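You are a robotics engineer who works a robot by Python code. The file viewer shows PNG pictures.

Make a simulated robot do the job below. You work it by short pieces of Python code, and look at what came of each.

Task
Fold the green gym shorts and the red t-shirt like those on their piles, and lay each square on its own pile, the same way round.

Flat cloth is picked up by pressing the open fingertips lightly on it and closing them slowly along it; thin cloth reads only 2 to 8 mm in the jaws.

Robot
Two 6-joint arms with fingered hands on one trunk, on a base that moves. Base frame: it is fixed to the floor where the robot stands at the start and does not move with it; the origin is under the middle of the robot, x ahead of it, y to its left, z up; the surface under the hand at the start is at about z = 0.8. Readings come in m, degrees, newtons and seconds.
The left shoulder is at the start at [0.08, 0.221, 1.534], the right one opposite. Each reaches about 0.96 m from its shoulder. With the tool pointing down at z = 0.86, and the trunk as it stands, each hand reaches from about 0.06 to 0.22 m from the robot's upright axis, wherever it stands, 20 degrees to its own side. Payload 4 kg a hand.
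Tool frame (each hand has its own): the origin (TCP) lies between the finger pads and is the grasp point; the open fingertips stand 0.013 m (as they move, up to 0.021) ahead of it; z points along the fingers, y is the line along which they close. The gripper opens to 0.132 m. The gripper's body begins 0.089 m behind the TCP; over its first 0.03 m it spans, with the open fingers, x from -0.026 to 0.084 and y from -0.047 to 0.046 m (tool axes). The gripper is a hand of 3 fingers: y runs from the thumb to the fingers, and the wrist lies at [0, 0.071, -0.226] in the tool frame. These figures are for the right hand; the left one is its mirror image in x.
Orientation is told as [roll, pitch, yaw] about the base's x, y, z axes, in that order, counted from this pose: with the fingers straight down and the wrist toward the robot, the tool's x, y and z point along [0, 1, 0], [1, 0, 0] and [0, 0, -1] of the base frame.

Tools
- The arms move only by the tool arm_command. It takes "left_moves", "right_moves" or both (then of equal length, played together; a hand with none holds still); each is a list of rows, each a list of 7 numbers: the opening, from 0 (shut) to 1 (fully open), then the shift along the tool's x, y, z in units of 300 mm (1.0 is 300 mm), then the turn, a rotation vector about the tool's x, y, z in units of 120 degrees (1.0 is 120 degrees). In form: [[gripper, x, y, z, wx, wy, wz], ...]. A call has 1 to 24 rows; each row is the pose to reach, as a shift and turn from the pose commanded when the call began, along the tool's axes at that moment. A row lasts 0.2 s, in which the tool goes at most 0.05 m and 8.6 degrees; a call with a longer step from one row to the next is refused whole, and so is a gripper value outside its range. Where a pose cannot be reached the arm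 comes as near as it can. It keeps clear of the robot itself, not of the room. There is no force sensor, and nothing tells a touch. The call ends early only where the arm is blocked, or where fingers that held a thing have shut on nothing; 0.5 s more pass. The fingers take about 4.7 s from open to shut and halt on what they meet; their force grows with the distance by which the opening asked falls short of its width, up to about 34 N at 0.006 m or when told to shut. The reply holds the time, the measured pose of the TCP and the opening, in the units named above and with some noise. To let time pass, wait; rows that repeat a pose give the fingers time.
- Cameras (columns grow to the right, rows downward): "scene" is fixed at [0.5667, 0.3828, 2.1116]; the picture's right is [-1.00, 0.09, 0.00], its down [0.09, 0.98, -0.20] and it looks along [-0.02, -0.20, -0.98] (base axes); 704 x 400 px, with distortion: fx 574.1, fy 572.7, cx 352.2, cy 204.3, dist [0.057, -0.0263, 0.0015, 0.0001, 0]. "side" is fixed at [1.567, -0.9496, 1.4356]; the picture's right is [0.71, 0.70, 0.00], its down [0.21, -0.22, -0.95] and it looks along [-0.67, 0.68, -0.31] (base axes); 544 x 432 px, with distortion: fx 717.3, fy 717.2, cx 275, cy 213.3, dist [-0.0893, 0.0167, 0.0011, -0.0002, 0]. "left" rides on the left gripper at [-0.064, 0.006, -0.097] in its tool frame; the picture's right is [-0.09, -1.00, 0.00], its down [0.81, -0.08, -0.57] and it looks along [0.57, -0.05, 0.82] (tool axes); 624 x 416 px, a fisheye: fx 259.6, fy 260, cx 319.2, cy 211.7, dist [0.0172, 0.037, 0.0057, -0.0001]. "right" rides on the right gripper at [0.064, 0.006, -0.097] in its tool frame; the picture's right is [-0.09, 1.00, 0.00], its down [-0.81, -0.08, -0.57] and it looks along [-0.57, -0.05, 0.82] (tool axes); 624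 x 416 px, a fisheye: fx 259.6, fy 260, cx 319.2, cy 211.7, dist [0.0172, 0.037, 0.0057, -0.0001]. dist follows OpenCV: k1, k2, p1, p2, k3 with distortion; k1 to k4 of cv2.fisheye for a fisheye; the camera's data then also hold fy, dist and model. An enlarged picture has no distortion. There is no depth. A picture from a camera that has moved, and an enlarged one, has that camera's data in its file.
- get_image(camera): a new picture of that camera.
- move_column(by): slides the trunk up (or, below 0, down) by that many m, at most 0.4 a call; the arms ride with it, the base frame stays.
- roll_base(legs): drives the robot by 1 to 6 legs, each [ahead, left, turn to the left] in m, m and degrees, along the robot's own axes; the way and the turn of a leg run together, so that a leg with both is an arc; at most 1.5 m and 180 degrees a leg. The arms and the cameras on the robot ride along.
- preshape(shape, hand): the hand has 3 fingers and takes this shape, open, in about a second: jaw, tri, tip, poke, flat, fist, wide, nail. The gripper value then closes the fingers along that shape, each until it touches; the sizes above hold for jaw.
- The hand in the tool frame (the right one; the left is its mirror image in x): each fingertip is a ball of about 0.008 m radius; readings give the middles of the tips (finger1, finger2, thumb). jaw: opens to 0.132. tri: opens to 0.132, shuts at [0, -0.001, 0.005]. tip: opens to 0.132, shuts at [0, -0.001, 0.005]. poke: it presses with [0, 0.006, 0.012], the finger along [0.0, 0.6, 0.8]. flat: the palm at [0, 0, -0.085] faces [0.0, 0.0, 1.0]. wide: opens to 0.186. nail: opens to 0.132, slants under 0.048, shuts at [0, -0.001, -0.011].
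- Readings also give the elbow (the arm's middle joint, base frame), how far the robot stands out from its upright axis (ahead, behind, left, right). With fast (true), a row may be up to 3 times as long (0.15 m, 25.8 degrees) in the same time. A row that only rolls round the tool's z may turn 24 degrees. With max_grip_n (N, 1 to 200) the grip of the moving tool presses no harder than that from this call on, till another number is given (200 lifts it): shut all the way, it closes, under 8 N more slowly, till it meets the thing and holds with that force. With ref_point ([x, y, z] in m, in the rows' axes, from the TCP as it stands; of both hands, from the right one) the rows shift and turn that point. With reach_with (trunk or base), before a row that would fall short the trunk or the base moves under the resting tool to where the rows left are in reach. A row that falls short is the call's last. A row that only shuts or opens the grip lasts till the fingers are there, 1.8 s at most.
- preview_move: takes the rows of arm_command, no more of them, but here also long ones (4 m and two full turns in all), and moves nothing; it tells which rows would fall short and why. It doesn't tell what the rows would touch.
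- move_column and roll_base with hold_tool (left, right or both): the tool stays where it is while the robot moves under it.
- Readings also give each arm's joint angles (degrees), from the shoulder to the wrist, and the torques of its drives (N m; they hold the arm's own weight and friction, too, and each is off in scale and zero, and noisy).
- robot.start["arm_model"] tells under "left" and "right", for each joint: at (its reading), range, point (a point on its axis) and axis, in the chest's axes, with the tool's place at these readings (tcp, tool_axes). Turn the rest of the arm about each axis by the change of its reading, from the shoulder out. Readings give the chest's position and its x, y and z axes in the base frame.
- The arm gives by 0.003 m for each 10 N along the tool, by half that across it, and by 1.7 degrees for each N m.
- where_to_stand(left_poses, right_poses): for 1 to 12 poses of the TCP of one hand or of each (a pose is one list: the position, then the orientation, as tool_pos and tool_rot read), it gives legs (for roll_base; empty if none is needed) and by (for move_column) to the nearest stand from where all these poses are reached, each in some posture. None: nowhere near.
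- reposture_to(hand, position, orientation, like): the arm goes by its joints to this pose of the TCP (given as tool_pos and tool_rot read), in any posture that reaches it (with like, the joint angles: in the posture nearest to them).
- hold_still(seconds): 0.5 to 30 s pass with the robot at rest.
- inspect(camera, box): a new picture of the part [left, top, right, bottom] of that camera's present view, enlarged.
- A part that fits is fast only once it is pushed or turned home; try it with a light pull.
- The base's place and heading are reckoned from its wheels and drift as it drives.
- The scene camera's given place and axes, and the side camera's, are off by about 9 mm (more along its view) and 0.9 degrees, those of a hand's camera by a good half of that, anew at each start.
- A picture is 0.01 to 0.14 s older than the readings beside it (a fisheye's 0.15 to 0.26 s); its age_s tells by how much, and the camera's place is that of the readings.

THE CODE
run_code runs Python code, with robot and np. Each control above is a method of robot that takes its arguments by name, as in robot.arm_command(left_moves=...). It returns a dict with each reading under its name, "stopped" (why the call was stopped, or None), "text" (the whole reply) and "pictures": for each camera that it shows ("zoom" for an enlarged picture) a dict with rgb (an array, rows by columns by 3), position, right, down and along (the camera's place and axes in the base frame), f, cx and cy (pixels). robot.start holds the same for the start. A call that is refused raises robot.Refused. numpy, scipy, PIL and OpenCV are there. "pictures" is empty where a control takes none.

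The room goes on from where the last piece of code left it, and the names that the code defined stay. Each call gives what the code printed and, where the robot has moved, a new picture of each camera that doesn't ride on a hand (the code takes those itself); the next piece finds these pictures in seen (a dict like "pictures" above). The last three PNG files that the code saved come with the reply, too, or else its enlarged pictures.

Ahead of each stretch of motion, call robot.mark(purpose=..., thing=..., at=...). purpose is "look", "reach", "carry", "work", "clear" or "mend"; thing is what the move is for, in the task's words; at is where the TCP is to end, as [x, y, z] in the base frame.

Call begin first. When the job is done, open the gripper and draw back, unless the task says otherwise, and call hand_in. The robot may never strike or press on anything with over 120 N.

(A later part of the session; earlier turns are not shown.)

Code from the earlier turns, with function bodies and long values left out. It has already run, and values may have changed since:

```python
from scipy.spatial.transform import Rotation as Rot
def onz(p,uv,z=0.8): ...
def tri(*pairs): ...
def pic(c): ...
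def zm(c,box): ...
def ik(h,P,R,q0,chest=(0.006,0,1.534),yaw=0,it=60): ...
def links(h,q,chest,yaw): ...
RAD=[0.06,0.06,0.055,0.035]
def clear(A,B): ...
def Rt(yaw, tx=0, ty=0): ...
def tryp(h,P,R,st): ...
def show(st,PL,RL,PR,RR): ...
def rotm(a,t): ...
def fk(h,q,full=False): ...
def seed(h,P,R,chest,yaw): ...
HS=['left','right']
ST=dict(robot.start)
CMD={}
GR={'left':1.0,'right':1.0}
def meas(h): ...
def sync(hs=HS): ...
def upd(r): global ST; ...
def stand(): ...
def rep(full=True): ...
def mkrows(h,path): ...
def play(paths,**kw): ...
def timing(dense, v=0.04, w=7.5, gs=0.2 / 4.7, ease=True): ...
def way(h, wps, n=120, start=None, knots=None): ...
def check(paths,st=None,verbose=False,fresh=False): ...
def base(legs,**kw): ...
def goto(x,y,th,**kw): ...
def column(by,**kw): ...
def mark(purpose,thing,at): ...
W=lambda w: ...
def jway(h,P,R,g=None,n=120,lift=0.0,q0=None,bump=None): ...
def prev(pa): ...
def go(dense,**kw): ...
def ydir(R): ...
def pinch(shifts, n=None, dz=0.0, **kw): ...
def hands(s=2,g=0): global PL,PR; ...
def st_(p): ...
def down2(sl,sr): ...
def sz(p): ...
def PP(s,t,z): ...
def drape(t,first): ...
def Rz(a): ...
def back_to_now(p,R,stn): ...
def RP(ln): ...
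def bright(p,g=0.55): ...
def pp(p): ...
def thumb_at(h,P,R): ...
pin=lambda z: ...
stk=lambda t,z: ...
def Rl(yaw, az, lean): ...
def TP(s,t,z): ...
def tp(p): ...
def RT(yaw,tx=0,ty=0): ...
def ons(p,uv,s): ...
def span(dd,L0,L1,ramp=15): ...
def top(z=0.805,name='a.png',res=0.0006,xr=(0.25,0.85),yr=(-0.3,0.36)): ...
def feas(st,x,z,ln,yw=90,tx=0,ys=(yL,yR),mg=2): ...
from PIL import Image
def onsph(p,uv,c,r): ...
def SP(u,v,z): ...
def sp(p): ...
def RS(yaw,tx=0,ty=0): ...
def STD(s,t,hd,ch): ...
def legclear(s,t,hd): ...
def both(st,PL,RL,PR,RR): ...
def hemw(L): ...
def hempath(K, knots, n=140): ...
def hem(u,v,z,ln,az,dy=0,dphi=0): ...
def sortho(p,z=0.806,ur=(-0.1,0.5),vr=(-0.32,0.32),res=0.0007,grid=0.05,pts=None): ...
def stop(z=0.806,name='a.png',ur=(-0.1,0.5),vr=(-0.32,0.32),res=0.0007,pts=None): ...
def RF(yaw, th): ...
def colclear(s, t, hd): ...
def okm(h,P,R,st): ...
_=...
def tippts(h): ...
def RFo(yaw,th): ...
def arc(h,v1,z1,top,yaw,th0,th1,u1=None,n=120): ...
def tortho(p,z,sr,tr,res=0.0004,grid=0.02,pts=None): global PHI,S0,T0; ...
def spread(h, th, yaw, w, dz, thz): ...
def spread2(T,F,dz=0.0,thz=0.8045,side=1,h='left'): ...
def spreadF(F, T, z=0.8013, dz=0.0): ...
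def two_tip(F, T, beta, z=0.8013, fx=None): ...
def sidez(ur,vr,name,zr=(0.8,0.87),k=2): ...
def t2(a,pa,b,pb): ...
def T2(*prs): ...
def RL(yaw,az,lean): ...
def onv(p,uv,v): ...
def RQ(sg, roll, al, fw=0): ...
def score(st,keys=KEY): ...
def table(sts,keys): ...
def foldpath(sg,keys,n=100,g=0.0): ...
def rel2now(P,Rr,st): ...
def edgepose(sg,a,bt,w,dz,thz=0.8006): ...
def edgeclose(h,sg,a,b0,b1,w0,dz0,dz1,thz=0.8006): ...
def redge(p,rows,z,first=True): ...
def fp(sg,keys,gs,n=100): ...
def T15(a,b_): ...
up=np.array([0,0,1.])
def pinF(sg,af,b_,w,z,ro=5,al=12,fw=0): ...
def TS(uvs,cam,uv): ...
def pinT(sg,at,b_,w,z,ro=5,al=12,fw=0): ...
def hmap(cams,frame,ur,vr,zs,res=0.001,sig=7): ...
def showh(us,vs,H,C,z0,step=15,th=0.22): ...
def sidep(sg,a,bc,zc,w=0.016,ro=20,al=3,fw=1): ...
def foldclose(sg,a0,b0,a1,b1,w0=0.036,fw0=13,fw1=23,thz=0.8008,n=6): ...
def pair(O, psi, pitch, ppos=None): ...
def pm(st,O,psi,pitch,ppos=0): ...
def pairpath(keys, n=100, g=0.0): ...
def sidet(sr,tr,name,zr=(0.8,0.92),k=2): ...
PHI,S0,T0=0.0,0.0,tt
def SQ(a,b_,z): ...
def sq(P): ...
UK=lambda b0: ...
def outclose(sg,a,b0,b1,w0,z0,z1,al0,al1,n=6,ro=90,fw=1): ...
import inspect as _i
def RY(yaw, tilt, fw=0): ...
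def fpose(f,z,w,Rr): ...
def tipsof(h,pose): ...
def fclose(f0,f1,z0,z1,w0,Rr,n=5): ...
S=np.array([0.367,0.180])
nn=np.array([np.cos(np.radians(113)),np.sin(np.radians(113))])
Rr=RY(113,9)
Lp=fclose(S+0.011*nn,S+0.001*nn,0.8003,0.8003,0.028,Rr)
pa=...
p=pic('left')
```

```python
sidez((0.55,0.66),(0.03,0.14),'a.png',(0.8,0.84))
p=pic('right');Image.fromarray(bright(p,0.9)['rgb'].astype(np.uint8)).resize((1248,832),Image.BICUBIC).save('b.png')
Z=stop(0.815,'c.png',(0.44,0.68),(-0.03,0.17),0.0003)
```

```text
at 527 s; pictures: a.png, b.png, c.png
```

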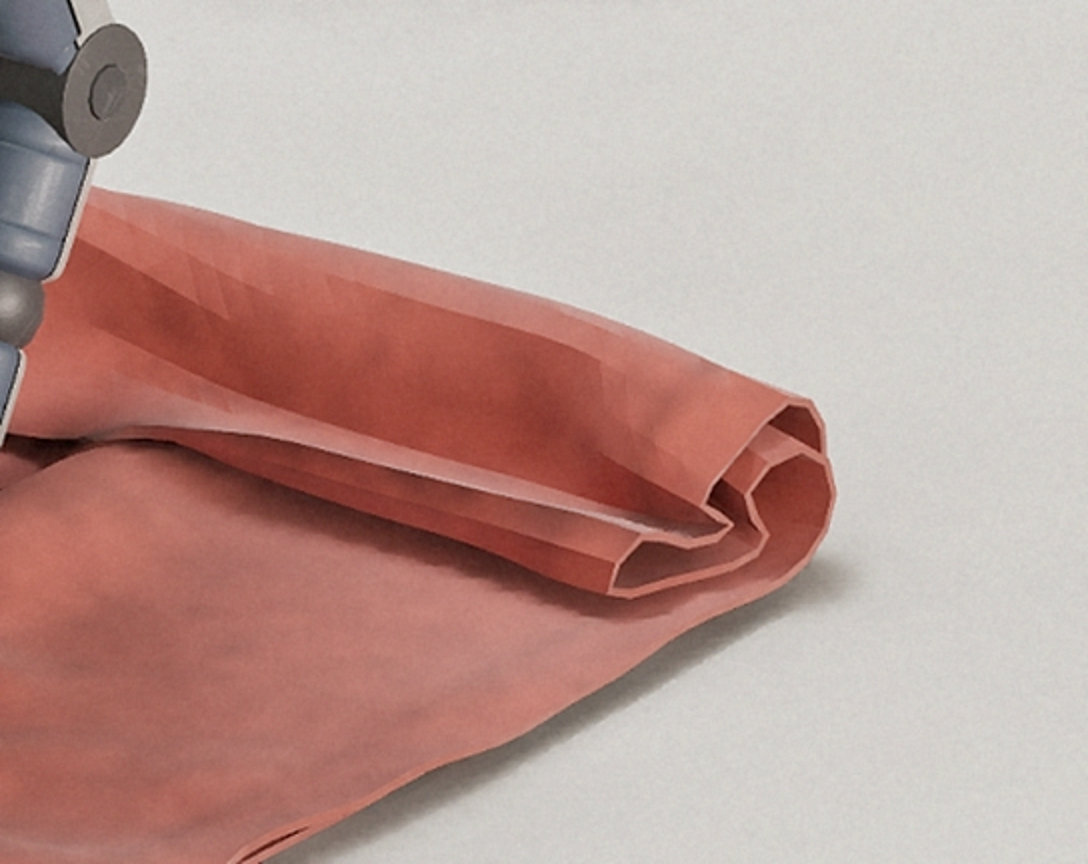

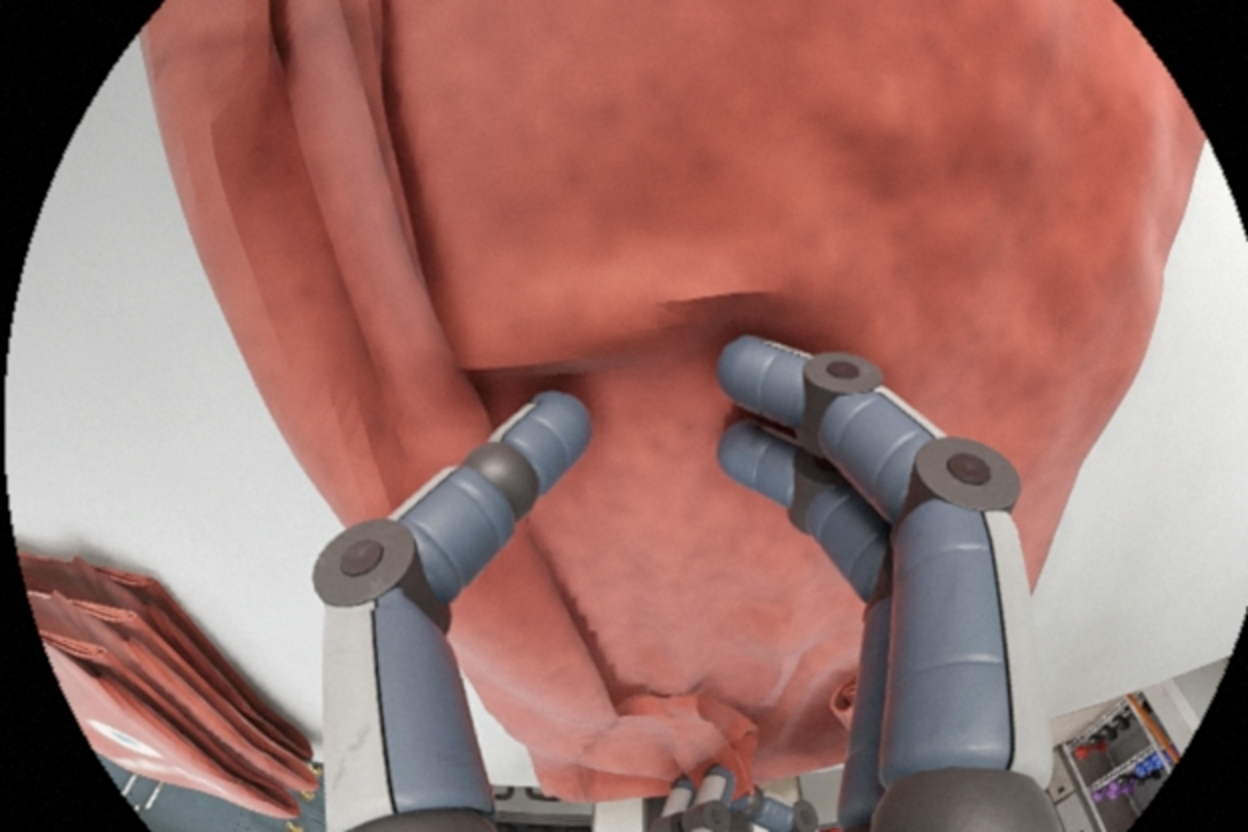

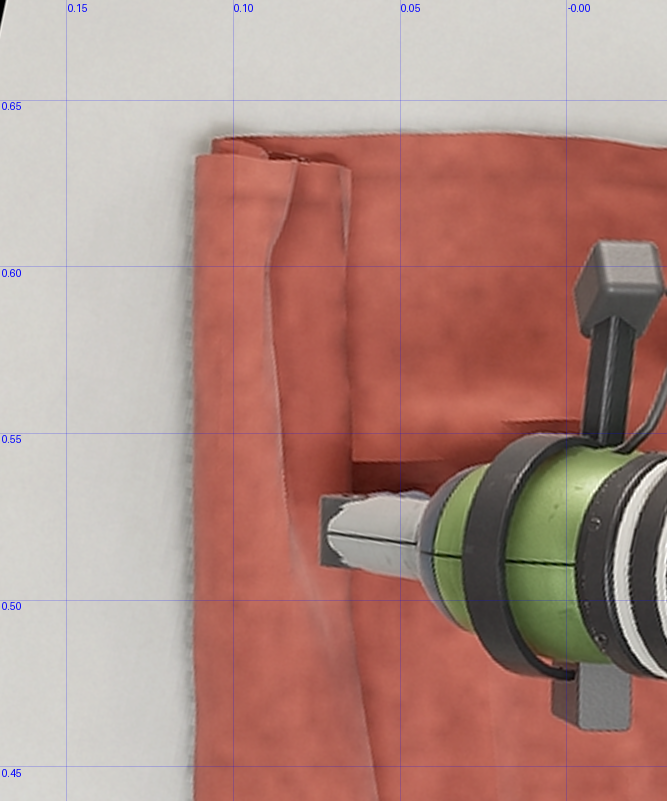

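```python
src=_i.getsource(check).replace('def check(','def check2(').rstrip()+'\n    return wc,max(we.values()),min(wm.values())\n'
exec(src)
def go(dense,minc=0.0,**kw):
    tk={k:kw.pop(k) for k in ('v','w','gs','ease') if k in kw}
    pa=timing(dense,**tk);c,e,m=check2(pa)
    if c<minc: print('NOT PLAYED: clearance');return False
    return prev(pa) and play(pa,**kw)
def shot(h,name): 
    p=pic(h);Image.fromarray(bright(p,0.9)['rgb'].astype(np.uint8)).resize((1248,832),Image.BICUBIC).save(name);return p
mark('clear','red t-shirt',SQ(0.345,-0.055,0.865))
p0,Rl0=CMD['left']
print(go({'left':way('left',[(SQ(0.317,0.003,0.830),None,0),(SQ(0.316,0.001,0.830),None,W(0.022))])},v=0.006,minc=-0.03))
RrR=RY(-90,6);RrL=RY(110,12)
pa={'left':way('left',[(SQ(0.308,-0.008,0.85),RY(58,-22),None),(SQ(0.318,-0.02,0.875),RY(85,-3),None),(SQ(0.345,-0.056,0.868),RrL,W(0.026))]),
    'right':way('right',[(SQ(0.525,0.022,0.835),None,None),(SQ(0.55,0.04,0.865),None,None),(SQ(0.598,0.066,0.862),RrR,W(0.02))])}
check2(timing(pa,v=0.03),verbose=True)
```

```text
rows 7 clear -0.015 min elbow/wrist z 1.044 {'left': 'err 0.0001 margin 31 jump 1 minz 0.830'}
True
0 left [0.308 0.048 0.837] [-51  -6  93  13 -84 105] 0.000
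0 right [0.517 0.096 0.821] [-20  18  60  41 -68  97] 0.000
1 left [0.305 0.041 0.851] [-48  -7  97  18 -85 107] 0.000
1 right [0.518 0.096 0.836] [-20  17  63  40 -70  99] 0.000
2 left [0.306 0.039 0.858] [-46  -8  99  21 -82 110] 0.000
2 right [0.52  0.099 0.844] [-20  18  64  40 -71 100] 0.000
3 left [0.309 0.037 0.865] [-43  -8 101  25 -80 113] 0.000
3 right [0.525 0.103 0.853] [-20  18  65  39 -72 101] 0.000
4 left [0.312 0.035 0.872] [-40  -9 102  28 -78 116] 0.000
4 right [0.532 0.109 0.861] [-21  20  64  39 -72 102] 0.000
5 left [0.316 0.032 0.875] [-38 -10 103  31 -74 118] 0.000
5 right [0.539 0.116 0.865] [-21  21  62  39 -72 102] 0.000
6 left [0.321 0.027 0.875] [-37 -12 104  33 -69 121] 0.000
6 right [0.547 0.122 0.865] [-21  23  59  41 -71 101] 0.000
7 left [0.328 0.019 0.874] [-36 -13 104  34 -62 124] 0.000
7 right [0.558 0.13  0.865] [-20  25  55  43 -70  99] 0.000
8 left [0.336 0.01  0.872] [-37 -13 103  35 -55 128] 0.000
8 right [0.57  0.138 0.864] [-20  28  50  45 -68  96] 0.000
9 left [0.344 0.002 0.87 ] [-37 -13 102  36 -49 131] 0.000
9 right [0.58  0.145 0.863] [-20  31  44  47 -66  93] 0.000
10 left [ 0.347 -0.002  0.868] [-37 -13 101  36 -46 132] 0.000
10 right [0.585 0.148 0.862] [-20  33  41  48 -66  92] 0.000
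rows 11 clear -0.015 min elbow/wrist z 1.047 {'left': 'err 0.0002 margin 30 jump 7 minz 0.837', 'right': 'err 0.0002 margin 39 jump 6 minz 0.821'}
at 530 s; pictures: scene, side
```

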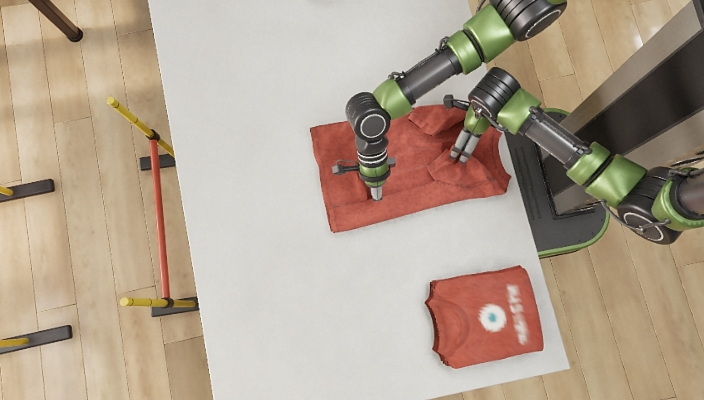

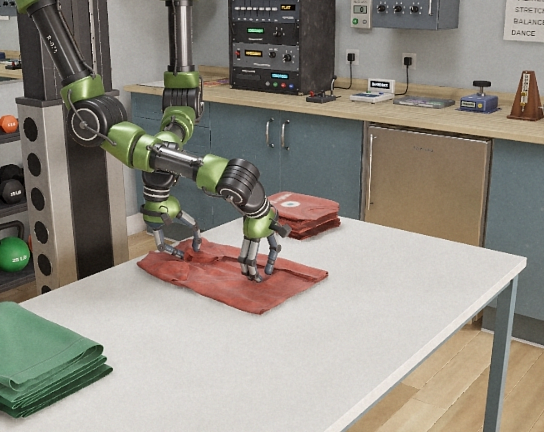

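```python
def clears(pa):
    st=stand();ch=(st[0],st[1],st[3]);q={h:np.array(ST[h+'_joint angles']) for h in HS};o=[]
    for i in range(len(next(iter(pa.values())))):
        Lk={}
        for h in HS:
            if h in pa: q[h],e=ik(h,pa[h][i][0],pa[h][i][1],q[h],ch,st[2],it=40)
            Lk[h]=links(h,q[h],ch,st[2])
        o.append(round(clear(Lk['left'],Lk['right']),3))
    return o
cl=clears(timing(pa,v=0.03));print(cl,RAD)
if min(cl[2:])>-0.012:
    mark('reach','red t-shirt',SQ(0.598,0.066,0.82))
    print(go(pa,v=0.03,minc=-0.02));rep()
pR=shot('right','b.png');pL=shot('left','c.png')
Z=stop(0.812,'a.png',(0.12,0.72),(-0.3,0.3),0.0007)
```

```text
[np.float64(-0.015), np.float64(-0.013), np.float64(-0.005), np.float64(0.005), np.float64(0.015), np.float64(0.025), np.float64(0.038), np.float64(0.048), np.float64(0.059), np.float64(0.07), np.float64(0.076)] [0.06, 0.06, 0.055, 0.035]
rows 11 clear -0.015 min elbow/wrist z 1.047 {'left': 'err 0.0002 margin 30 jump 7 minz 0.837', 'right': 'err 0.0002 margin 39 jump 6 minz 0.821'}
True
left [ 0.3468 -0.0019  0.8669] [0.0, 11.8, 116.1] open 0.0228 err mm [-0.6 -0.2 -1.1] 0.4deg q [-38 -14 101  35 -46 133]
right [0.5845 0.1481 0.8617] [-0.2, 6.0, -83.6] open 0.0212 err mm [-0.5 -0.1 -0.3] 0.2deg q [-20  31  45  48 -66  93]
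t 532.3 base [-0.009, 0.025, 6.2] chest [-0.0024, 0.0254, 1.4994]
at 532 s; pictures: scene, side, b.png, c.png, a.png
```

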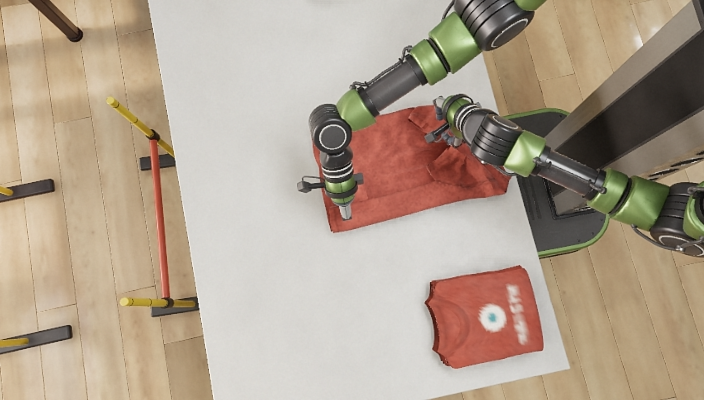

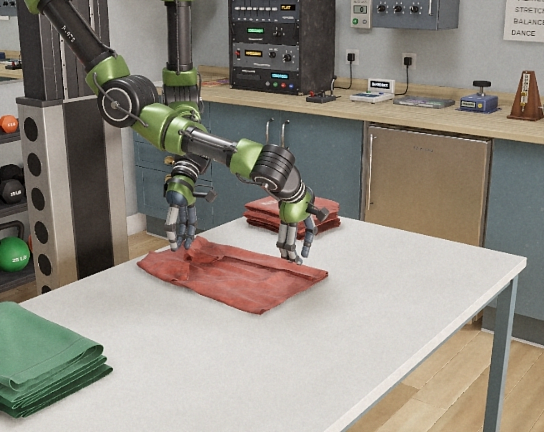

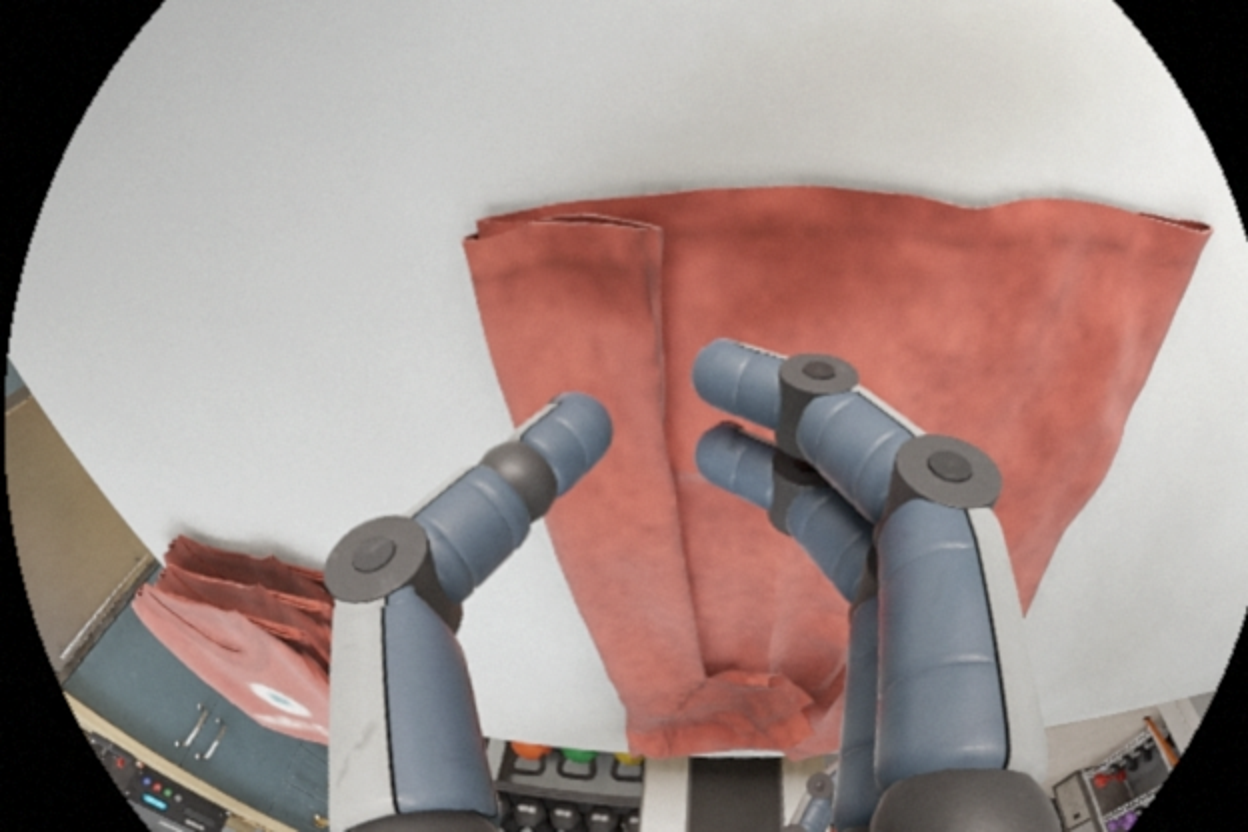

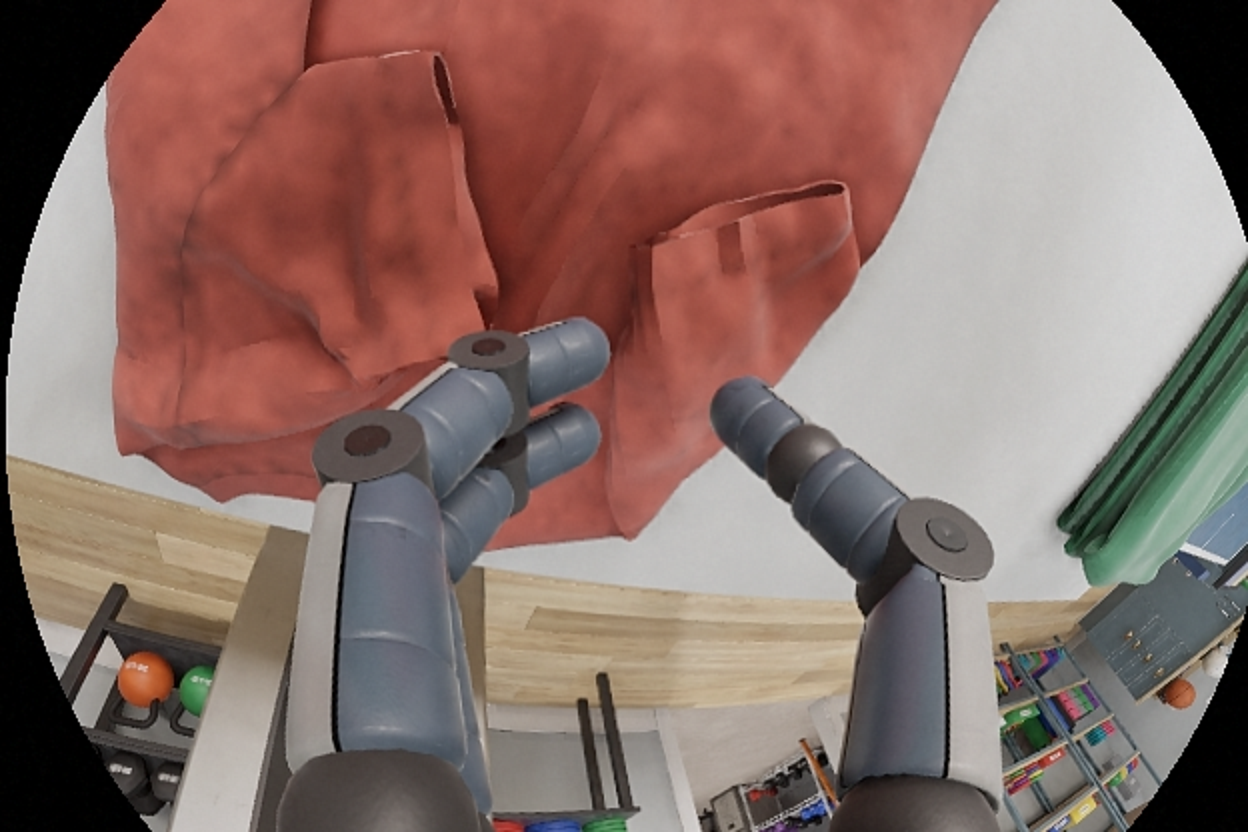

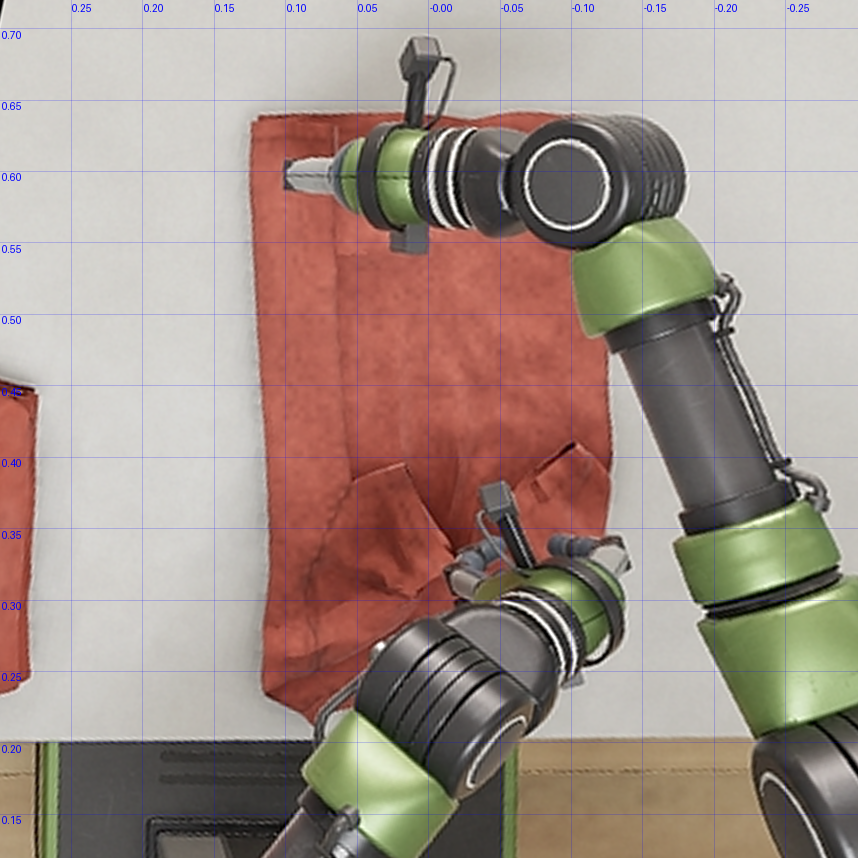

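```python
for px in [(632,247),(622,330),(612,400),(612,500),(655,245),(848,185),(498,290),(440,52)]:
    print(px,[sp(onz(pL,(px[0]/2,px[1]/2),z)) for z in (0.808,0.818,0.828)])
for px in [(1212,230),(1170,320),(1122,440),(465,238),(660,228)]:
    print('R',px,[sp(onz(pR,(px[0]/2,px[1]/2),z)) for z in (0.805,0.815)])
sidez((0.24,0.44),(-0.14,0.05),'b.png',(0.8,0.86))
Zs=_ if False else None
```

```text
(632, 247) [array([ 0.365, -0.05 ,  0.808]), array([ 0.367, -0.047,  0.818]), array([ 0.369, -0.044,  0.828])]
(622, 330) [array([ 0.338, -0.059,  0.808]), array([ 0.342, -0.056,  0.818]), array([ 0.346, -0.052,  0.828])]
(612, 400) [array([ 0.312, -0.067,  0.808]), array([ 0.318, -0.063,  0.818]), array([ 0.323, -0.059,  0.828])]
(612, 500) [array([ 0.267, -0.087,  0.808]), array([ 0.275, -0.081,  0.818]), array([ 0.284, -0.076,  0.828])]
(655, 245) [array([ 0.369, -0.057,  0.808]), array([ 0.37 , -0.053,  0.818]), array([ 0.372, -0.05 ,  0.828])]
(848, 185) [array([ 0.415, -0.108,  0.808]), array([ 0.414, -0.101,  0.818]), array([ 0.413, -0.094,  0.828])]
(498, 290) [array([ 0.339, -0.017,  0.808]), array([ 0.342, -0.016,  0.818]), array([ 0.346, -0.015,  0.828])]
(440, 52) [array([0.399, 0.022, 0.808]), array([0.398, 0.02 , 0.818]), array([0.398, 0.018, 0.828])]
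R (1212, 230) [array([ 0.64 , -0.133,  0.805]), array([ 0.642, -0.12 ,  0.815])]
R (1170, 320) [array([ 0.604, -0.128,  0.805]), array([ 0.609, -0.116,  0.815])]
R (1122, 440) [array([ 0.548, -0.131,  0.805]), array([ 0.556, -0.119,  0.815])]
R (465, 238) [array([0.633, 0.127, 0.805]), array([0.636, 0.122, 0.815])]
R (660, 228) [array([0.631, 0.066, 0.805]), array([0.633, 0.065, 0.815])]
at 532 s; pictures: b.png
```

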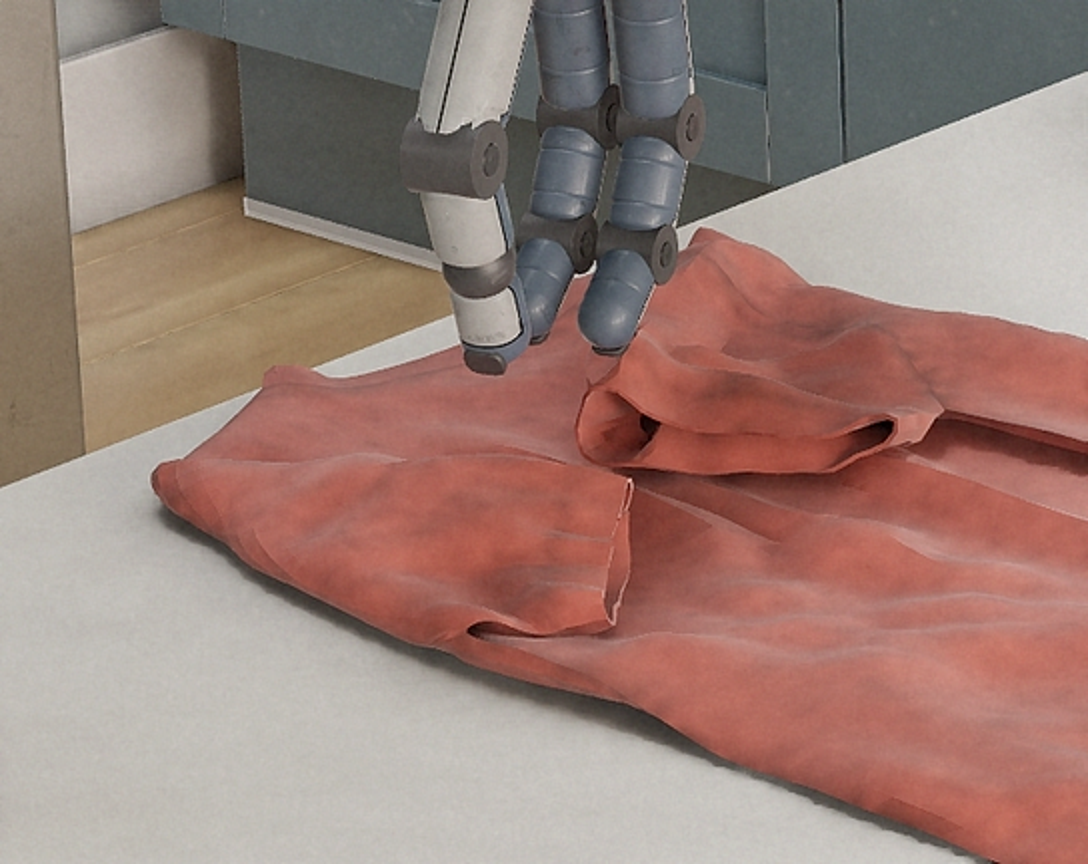

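```python
Z2=sidez((0.24,0.44),(-0.14,0.05),'b.png',(0.8,0.86))
for a,b in [((633,478),(645,244)),((615,622),(848,187))]:
    r=tri((Z2,(a[0]/2,a[1]/2)),(pL,(b[0]/2,b[1]/2)));print(sp(r[0]),r[1])
S=np.array([0.345,-0.055]);nn=np.array([np.cos(np.radians(108)),np.sin(np.radians(108))])
LpL=fclose(S+0.012*nn,S+0.000*nn,0.8085,0.8095,0.026,RY(108,8))
LpR=fclose((0.598,-0.142),(0.598,-0.130),0.8003,0.8003,0.026,RY(-90,6))
print(tipsof('left',LpL[0]),tipsof('left',LpL[5]));print(tipsof('right',LpR[0]),tipsof('right',LpR[5]))
paF={'left':way('left',[(SQ(0.342,-0.066,0.862),RY(110,8),0),(SQ(0.333,-0.04,0.902),RY(118,12),0),(SQ(0.325,0.015,0.89),RY(126,18),0),(SQ(0.320,0.048,0.852),RY(132,24),0)],start=LpL[-1]),
     'right':way('right',[(SQ(0.599,-0.103,0.848),RY(-90,2),0),(SQ(0.60,-0.055,0.870),RY(-90,-10),0),(SQ(0.60,-0.012,0.853),RY(-90,-22),0),(SQ(0.60,0.006,0.830),RY(-90,-28),0)],start=LpR[-1])}
check2(timing(paF,v=0.03),verbose=True,fresh=True)
```

```text
[ 0.37  -0.049  0.822] [0.0, 0.0]
[ 0.415 -0.104  0.813] [0.0013, 0.0013]
[array([ 0.33 , -0.047,  0.817]), array([ 0.353, -0.04 ,  0.817]), array([ 0.354, -0.084,  0.824])] [array([ 0.334, -0.059,  0.818]), array([ 0.356, -0.051,  0.818]), array([ 0.353, -0.078,  0.822])]
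[array([ 0.61 , -0.142,  0.809]), array([ 0.586, -0.142,  0.809]), array([ 0.598, -0.099,  0.814])] [array([ 0.61 , -0.13 ,  0.809]), array([ 0.586, -0.13 ,  0.809]), array([ 0.598, -0.105,  0.812])]
0 left [ 0.35  -0.012  0.838] [-40 -10  94  33 -45 134] 0.000
0 right [ 0.606 -0.033  0.828] [ -1  28  44  46 -77  78] 0.000
1 left [ 0.345 -0.012  0.864] [-41 -11  99  29 -48 140] 0.000
1 right [ 0.605 -0.019  0.849] [ -4  26  52  42 -79  85] 0.000
2 left [ 0.34  -0.003  0.888] [-41 -14 106  26 -47 145] 0.000
2 right [0.603 0.003 0.863] [ -9  26  56  36 -79  92] 0.000
3 left [0.334 0.013 0.902] [-40 -18 110  25 -45 148] 0.000
3 right [0.601 0.028 0.87 ] [-14  27  55  30 -77  98] 0.000
4 left [0.327 0.038 0.899] [-37 -23 112  28 -40 145] 0.000
4 right [0.598 0.051 0.864] [-18  30  50  24 -74 103] 0.000
5 left [0.321 0.063 0.892] [-32 -27 113  33 -35 140] 0.000
5 right [0.596 0.068 0.855] [-22  35  40  19 -69 106] 0.000
6 left [0.315 0.084 0.877] [-29 -30 111  44 -29 129] 0.000
6 right [0.595 0.081 0.843] [-25  42  25  16 -62 108] 0.000
7 left [0.312 0.095 0.86 ] [-26 -31 107  55 -25 118] 0.000
7 right [0.594 0.087 0.834] [-26  44  20  14 -59 109] 0.007
8 left [0.311 0.099 0.852] [-25 -32 105  61 -23 111] 0.000
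8 right [0.594 0.089 0.83 ] [-27  43  22  12 -60 111] 0.014
rows 9 clear 0.083 min elbow/wrist z 1.029 {'left': 'err 0.0001 margin 24 jump 11 minz 0.838', 'right': 'err 0.0140 margin 18 jump 15 minz 0.828'}
at 532 s; pictures: b.png
```

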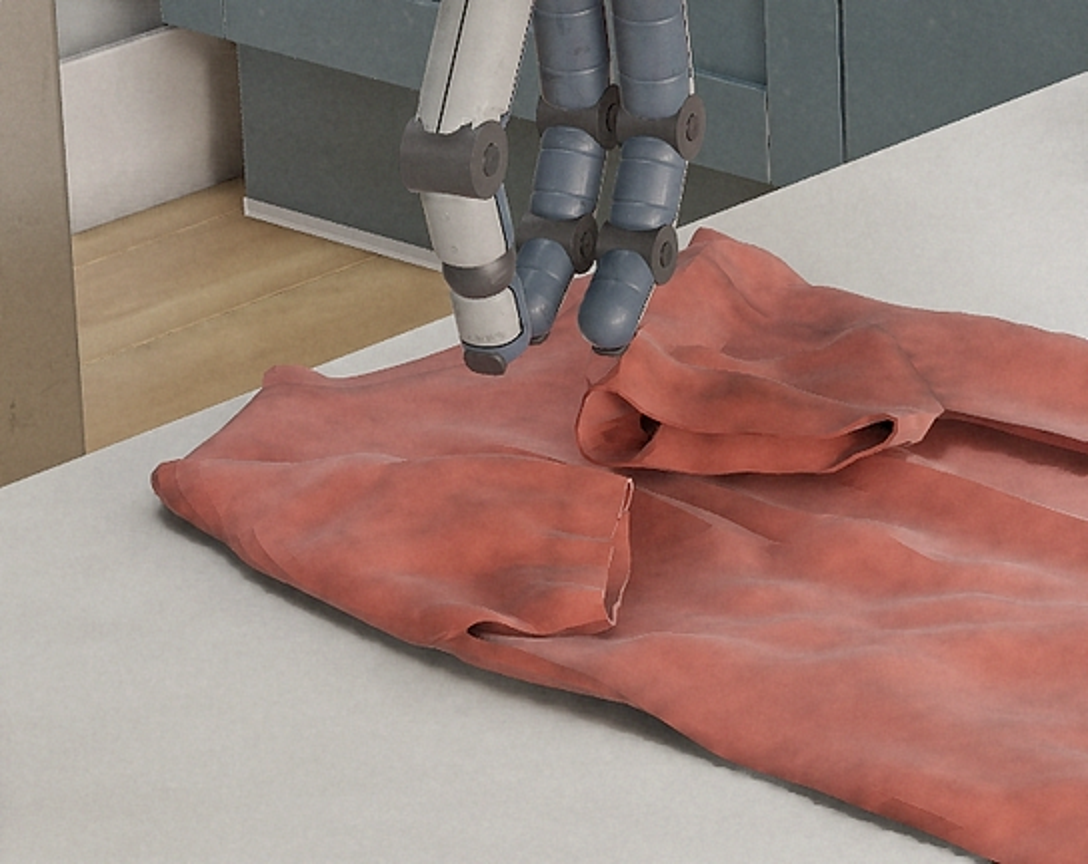

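```python
LpL=fclose(S+0.012*nn,S+0.000*nn,0.8078,0.8078,0.026,RY(108,4))
LpR=fclose((0.598,-0.142),(0.598,-0.130),0.8003,0.8003,0.026,RY(-90,5))
print(tipsof('left',LpL[0]),tipsof('left',LpL[5]))
mark('reach','red t-shirt',LpR[5][0])
pa={'right':way('right',[(SQ(0.598,-0.03,0.865),None,None),(LpR[0][0]+up*0.03,LpR[0][1],LpR[0][2]),LpR[0]]),
    'left':way('left',[(CMD['left'][0]*0.7+0.3*(LpL[0][0]+up*0.04),None,None),(LpL[0][0]+up*0.026,LpL[0][1],LpL[0][2]),LpL[0]])}
ok=go(pa,v=0.028)
if ok: print(play({'left':LpL[1:],'right':LpR[1:]}))
rep();pR=shot('right','b.png');pL=shot('left','c.png')
```

```text
[array([ 0.33 , -0.047,  0.816]), array([ 0.353, -0.04 ,  0.816]), array([ 0.355, -0.084,  0.82 ])] [array([ 0.334, -0.059,  0.816]), array([ 0.356, -0.051,  0.816]), array([ 0.353, -0.079,  0.819])]
rows 10 clear 0.077 min elbow/wrist z 1.034 {'right': 'err 0.0002 margin 35 jump 7 minz 0.816', 'left': 'err 0.0001 margin 34 jump 3 minz 0.823'}
STOPPED: stopped in row 2 (left hand): the held thing left the tool; the commanded pose is now the measured one
time: 536.0
left_tool_pos: [0.3509, -0.0108, 0.8219]
left_tool_rot: [0.1, 3.7, 114.4]
left_opening: 0.017
left_shape: jaw
left_fingertips: [[-0.0118, 0.0172, 0.0061], [0.0121, 0.0166, 0.0066], [-0.0004, -0.0186, 0.0049]]
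left_joint angles: [-41.4, -7.6, 0.0, 90.6, 28.6, -47.1, 136.6]
left_joint torques: [1.06, 5.98, 0.85, 6.22, 0.47, 0.3, 0.16]
left_elbow: [0.04, 0.26, 1.123]
right_tool_pos: [0.606, -0.0373, 0.8141]
right_tool_rot: [-0.1, 5.1, -83.6]
right_opening: 0.01
right_shape: jaw
right_fingertips: [[0.0125, 0.0081, 0.0028], [-0.0113, 0.0077, 0.0031], [0.0002, -0.0057, -0.0003]]
right_jo
False
left [ 0.3509 -0.0108  0.8219] [0.1, 3.7, 114.4] open 0.017 err mm [-1.2  0.4 -0.2] 0.3deg q [-41  -8  91  29 -47 137]
right [ 0.606  -0.0373  0.8141] [-0.1, 5.1, -83.6] open 0.01 err mm [ 0.1 -2.1 -0.7] 0.2deg q [  0  28  42  47 -76  75]
t 536.0 base [-0.009, 0.0251, 6.2] chest [-0.0022, 0.0246, 1.4994]
at 537 s; pictures: scene, side, b.png, c.png
```

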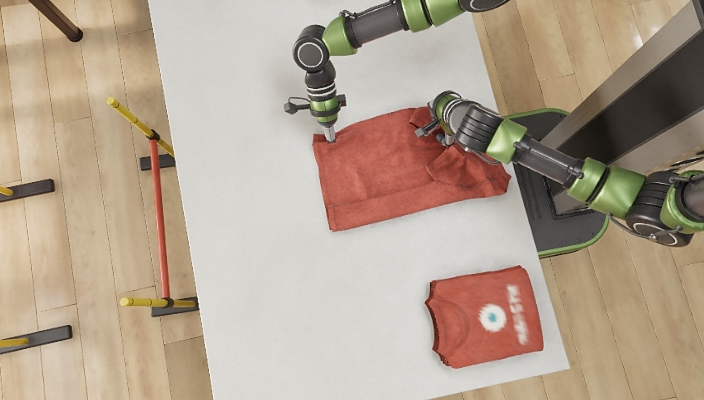

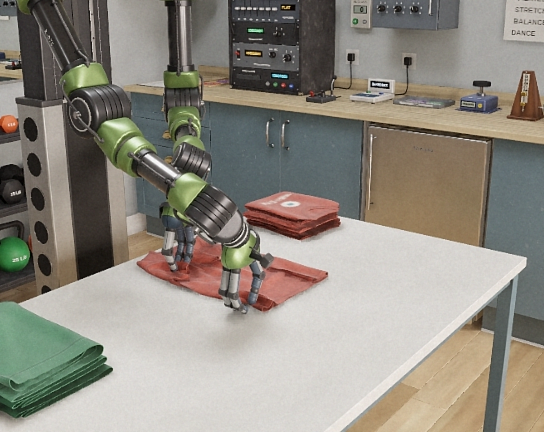

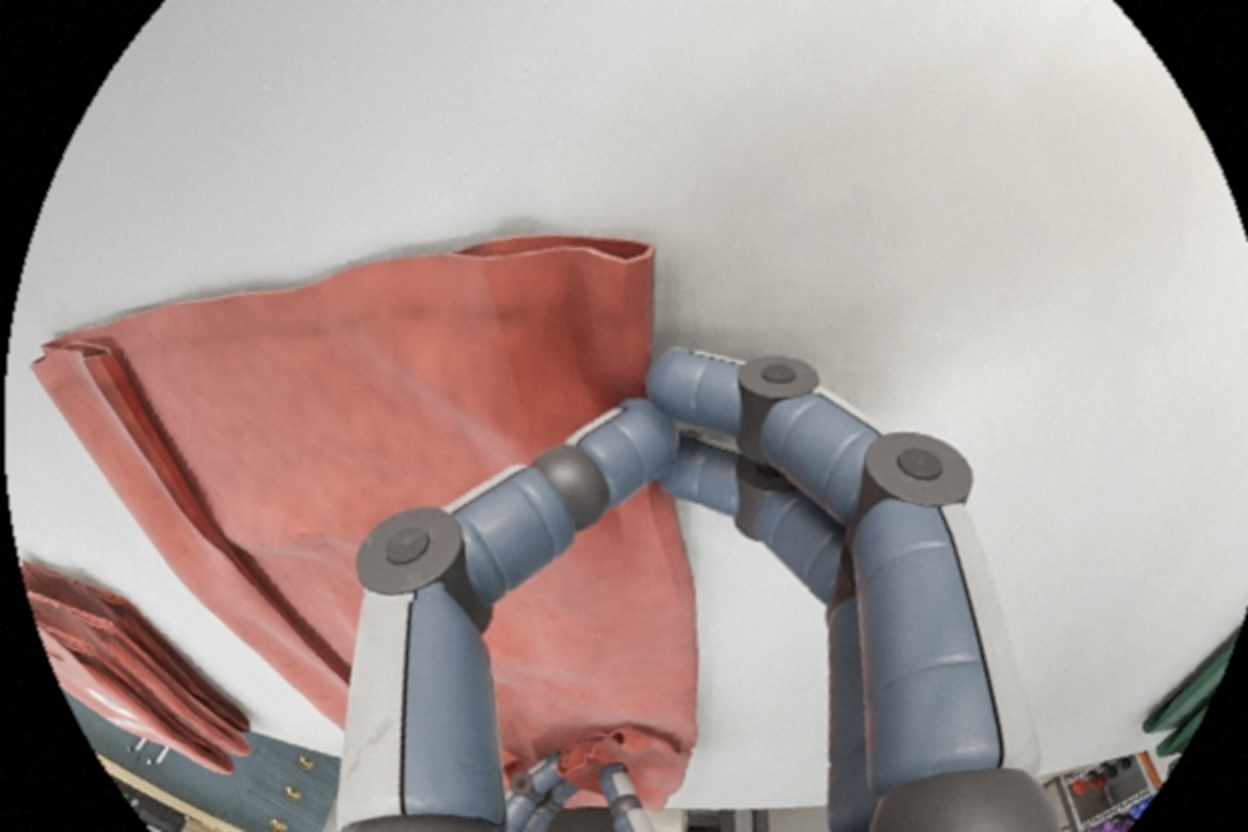

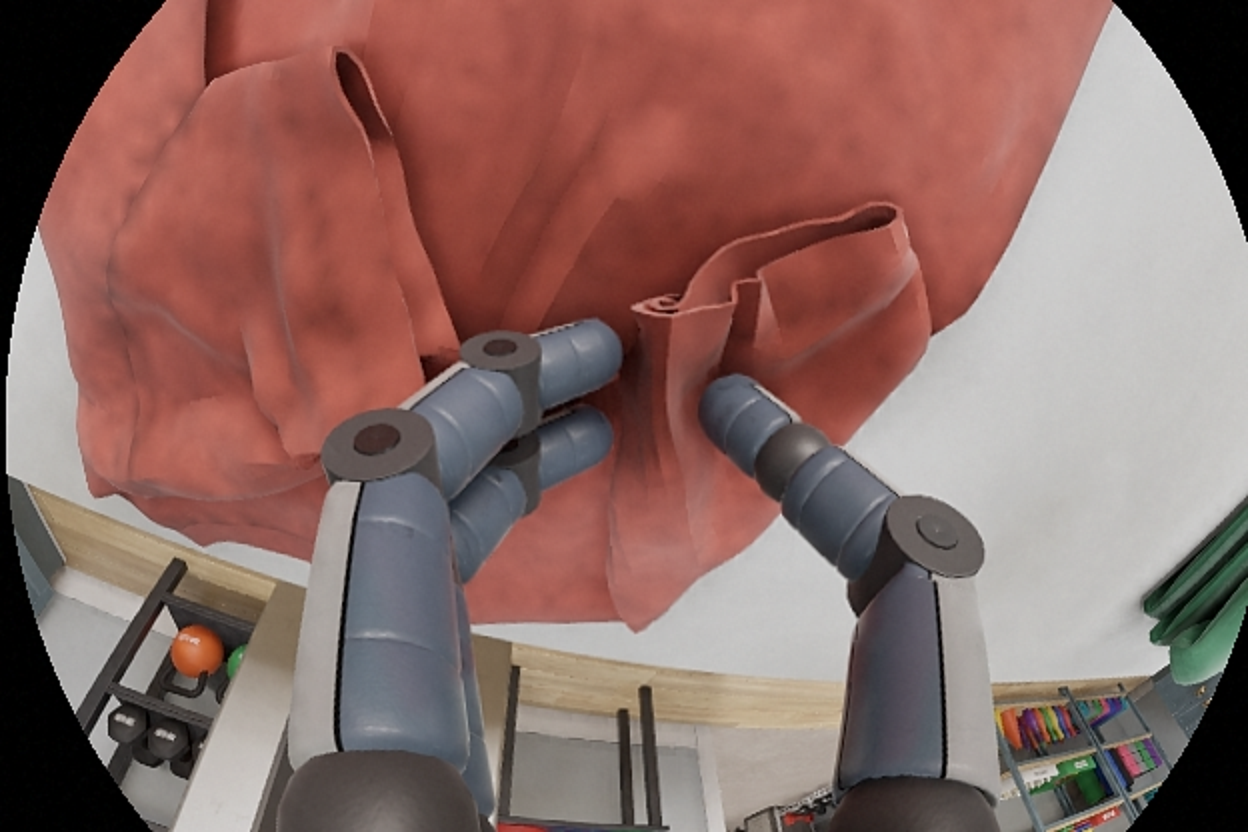

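```python
sync();GR['left']=W(0.017);GR['right']=0.0
print([sp(onz(pR,(x/2,y/2),0.806)) for x,y in [(654,250),(652,340),(680,510),(692,620)]],tippts('right'))
mark('mend','red t-shirt',SQ(0.598,-0.116,0.814))
Rr=RY(-90,3)
LpR=fclose((0.598,-0.134),(0.598,-0.129),0.8002,0.8002,0.030,Rr,n=6)
print(tipsof('right',LpR[0]),tipsof('right',LpR[6]))
print(go({'right':way('right',[(CMD['right'][0]+up*0.008,None,W(0.012)),(LpR[0][0]+up*0.009,Rr,W(0.028)),LpR[0]])},v=0.008))
LpL2=fclose(S+0.0072*nn,S-0.001*nn,0.8078,0.8078,0.017,RY(108,4),n=3)
LpL2=[LpL2[0]]*3+LpL2
print(len(LpL2),len(LpR))
print(play({'left':LpL2[1:],'right':LpR[1:]}))
rep();pR=shot('right','b.png');pL=shot('left','c.png');print(ST['right_fingertips'])
```

```text
[array([ 0.639, -0.124,  0.806]), array([ 0.618, -0.122,  0.806]), array([ 0.566, -0.126,  0.806]), array([ 0.51 , -0.128,  0.806])] [array([ 0.61 , -0.129,  0.811]), array([ 0.587, -0.128,  0.81 ]), array([ 0.598, -0.115,  0.815])]
[array([ 0.61 , -0.134,  0.809]), array([ 0.586, -0.134,  0.809]), array([ 0.598, -0.087,  0.812])] [array([ 0.61 , -0.129,  0.809]), array([ 0.586, -0.129,  0.809]), array([ 0.598, -0.104,  0.811])]
rows 8 clear 0.126 min elbow/wrist z 1.035 {'right': 'err 0.0002 margin 37 jump 2 minz 0.815'}
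True
10 10
True
left [ 0.3523 -0.0118  0.822 ] [0.1, 3.7, 114.4] open 0.0076 err mm [-0.2  0.3 -0.1] 0.3deg q [-42  -7  90  29 -47 137]
right [ 0.6057 -0.0345  0.8148] [0.1, 3.2, -83.6] open 0.0068 err mm [-0.  -0.5  0.5] 0.2deg q [ -1  28  43  45 -75  77]
t 541.7 base [-0.009, 0.025, 6.2] chest [-0.002, 0.0247, 1.4994]
[[0.0115, 0.0051, 0.0014], [-0.0115, 0.0042, 0.002], [-0.0003, -0.0019, -0.0014]]
at 542 s; pictures: scene, side, b.png, c.png
```

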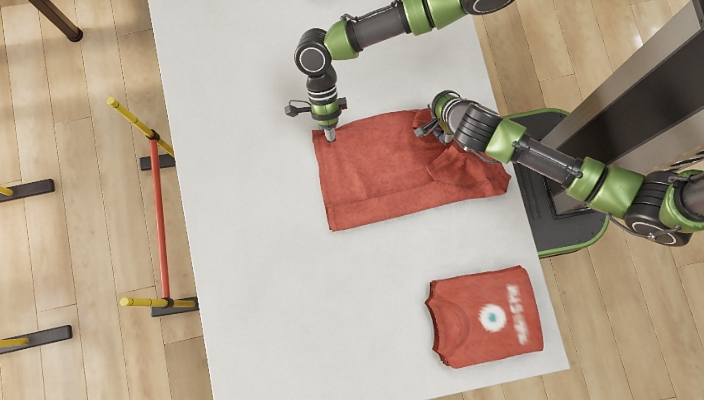

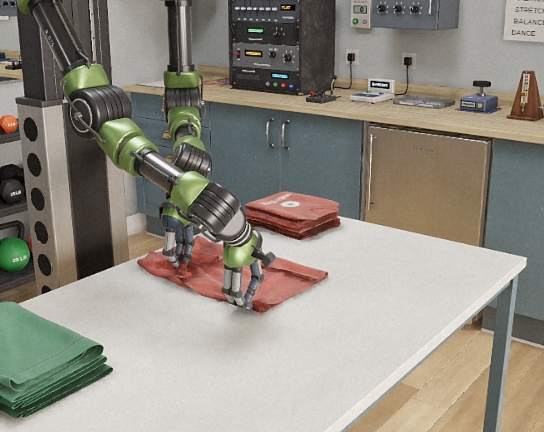

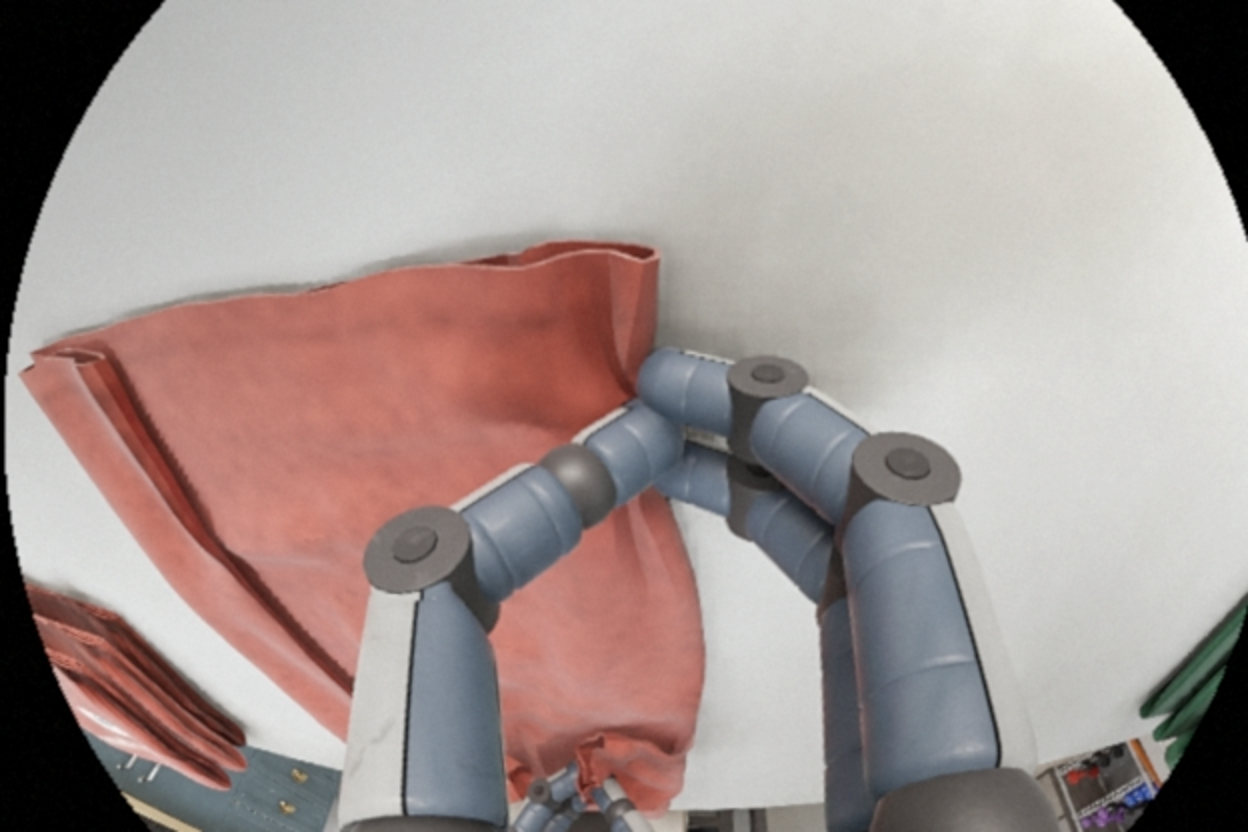

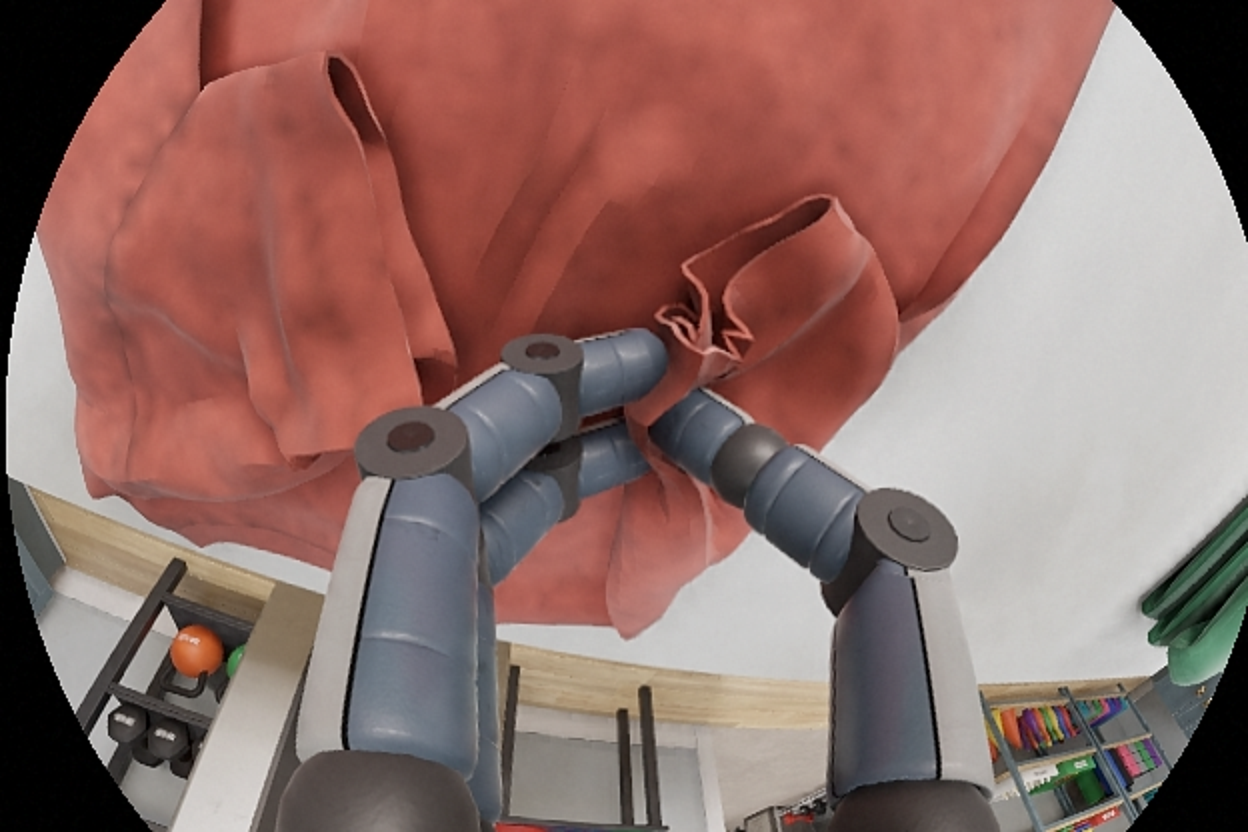

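```python
sidez((0.57,0.645),(-0.14,-0.09),'a.png',(0.8,0.83))
Z=zm('right',[270,130,400,280]);Image.fromarray(bright(Z,0.9)['rgb'].astype(np.uint8)).resize((Z['rgb'].shape[1]*2,Z['rgb'].shape[0]*2),Image.BICUBIC).save('b.png')
print(ST['left_fingertips'],ST['right_fingertips'])
```

```text
[[-0.0116, 0.0073, 0.0028], [0.0119, 0.006, 0.0031], [-0.0005, -0.0049, 0.0001]] [[0.0115, 0.0051, 0.0014], [-0.0115, 0.0042, 0.002], [-0.0003, -0.0019, -0.0014]]
at 542 s; pictures: a.png, b.png
```

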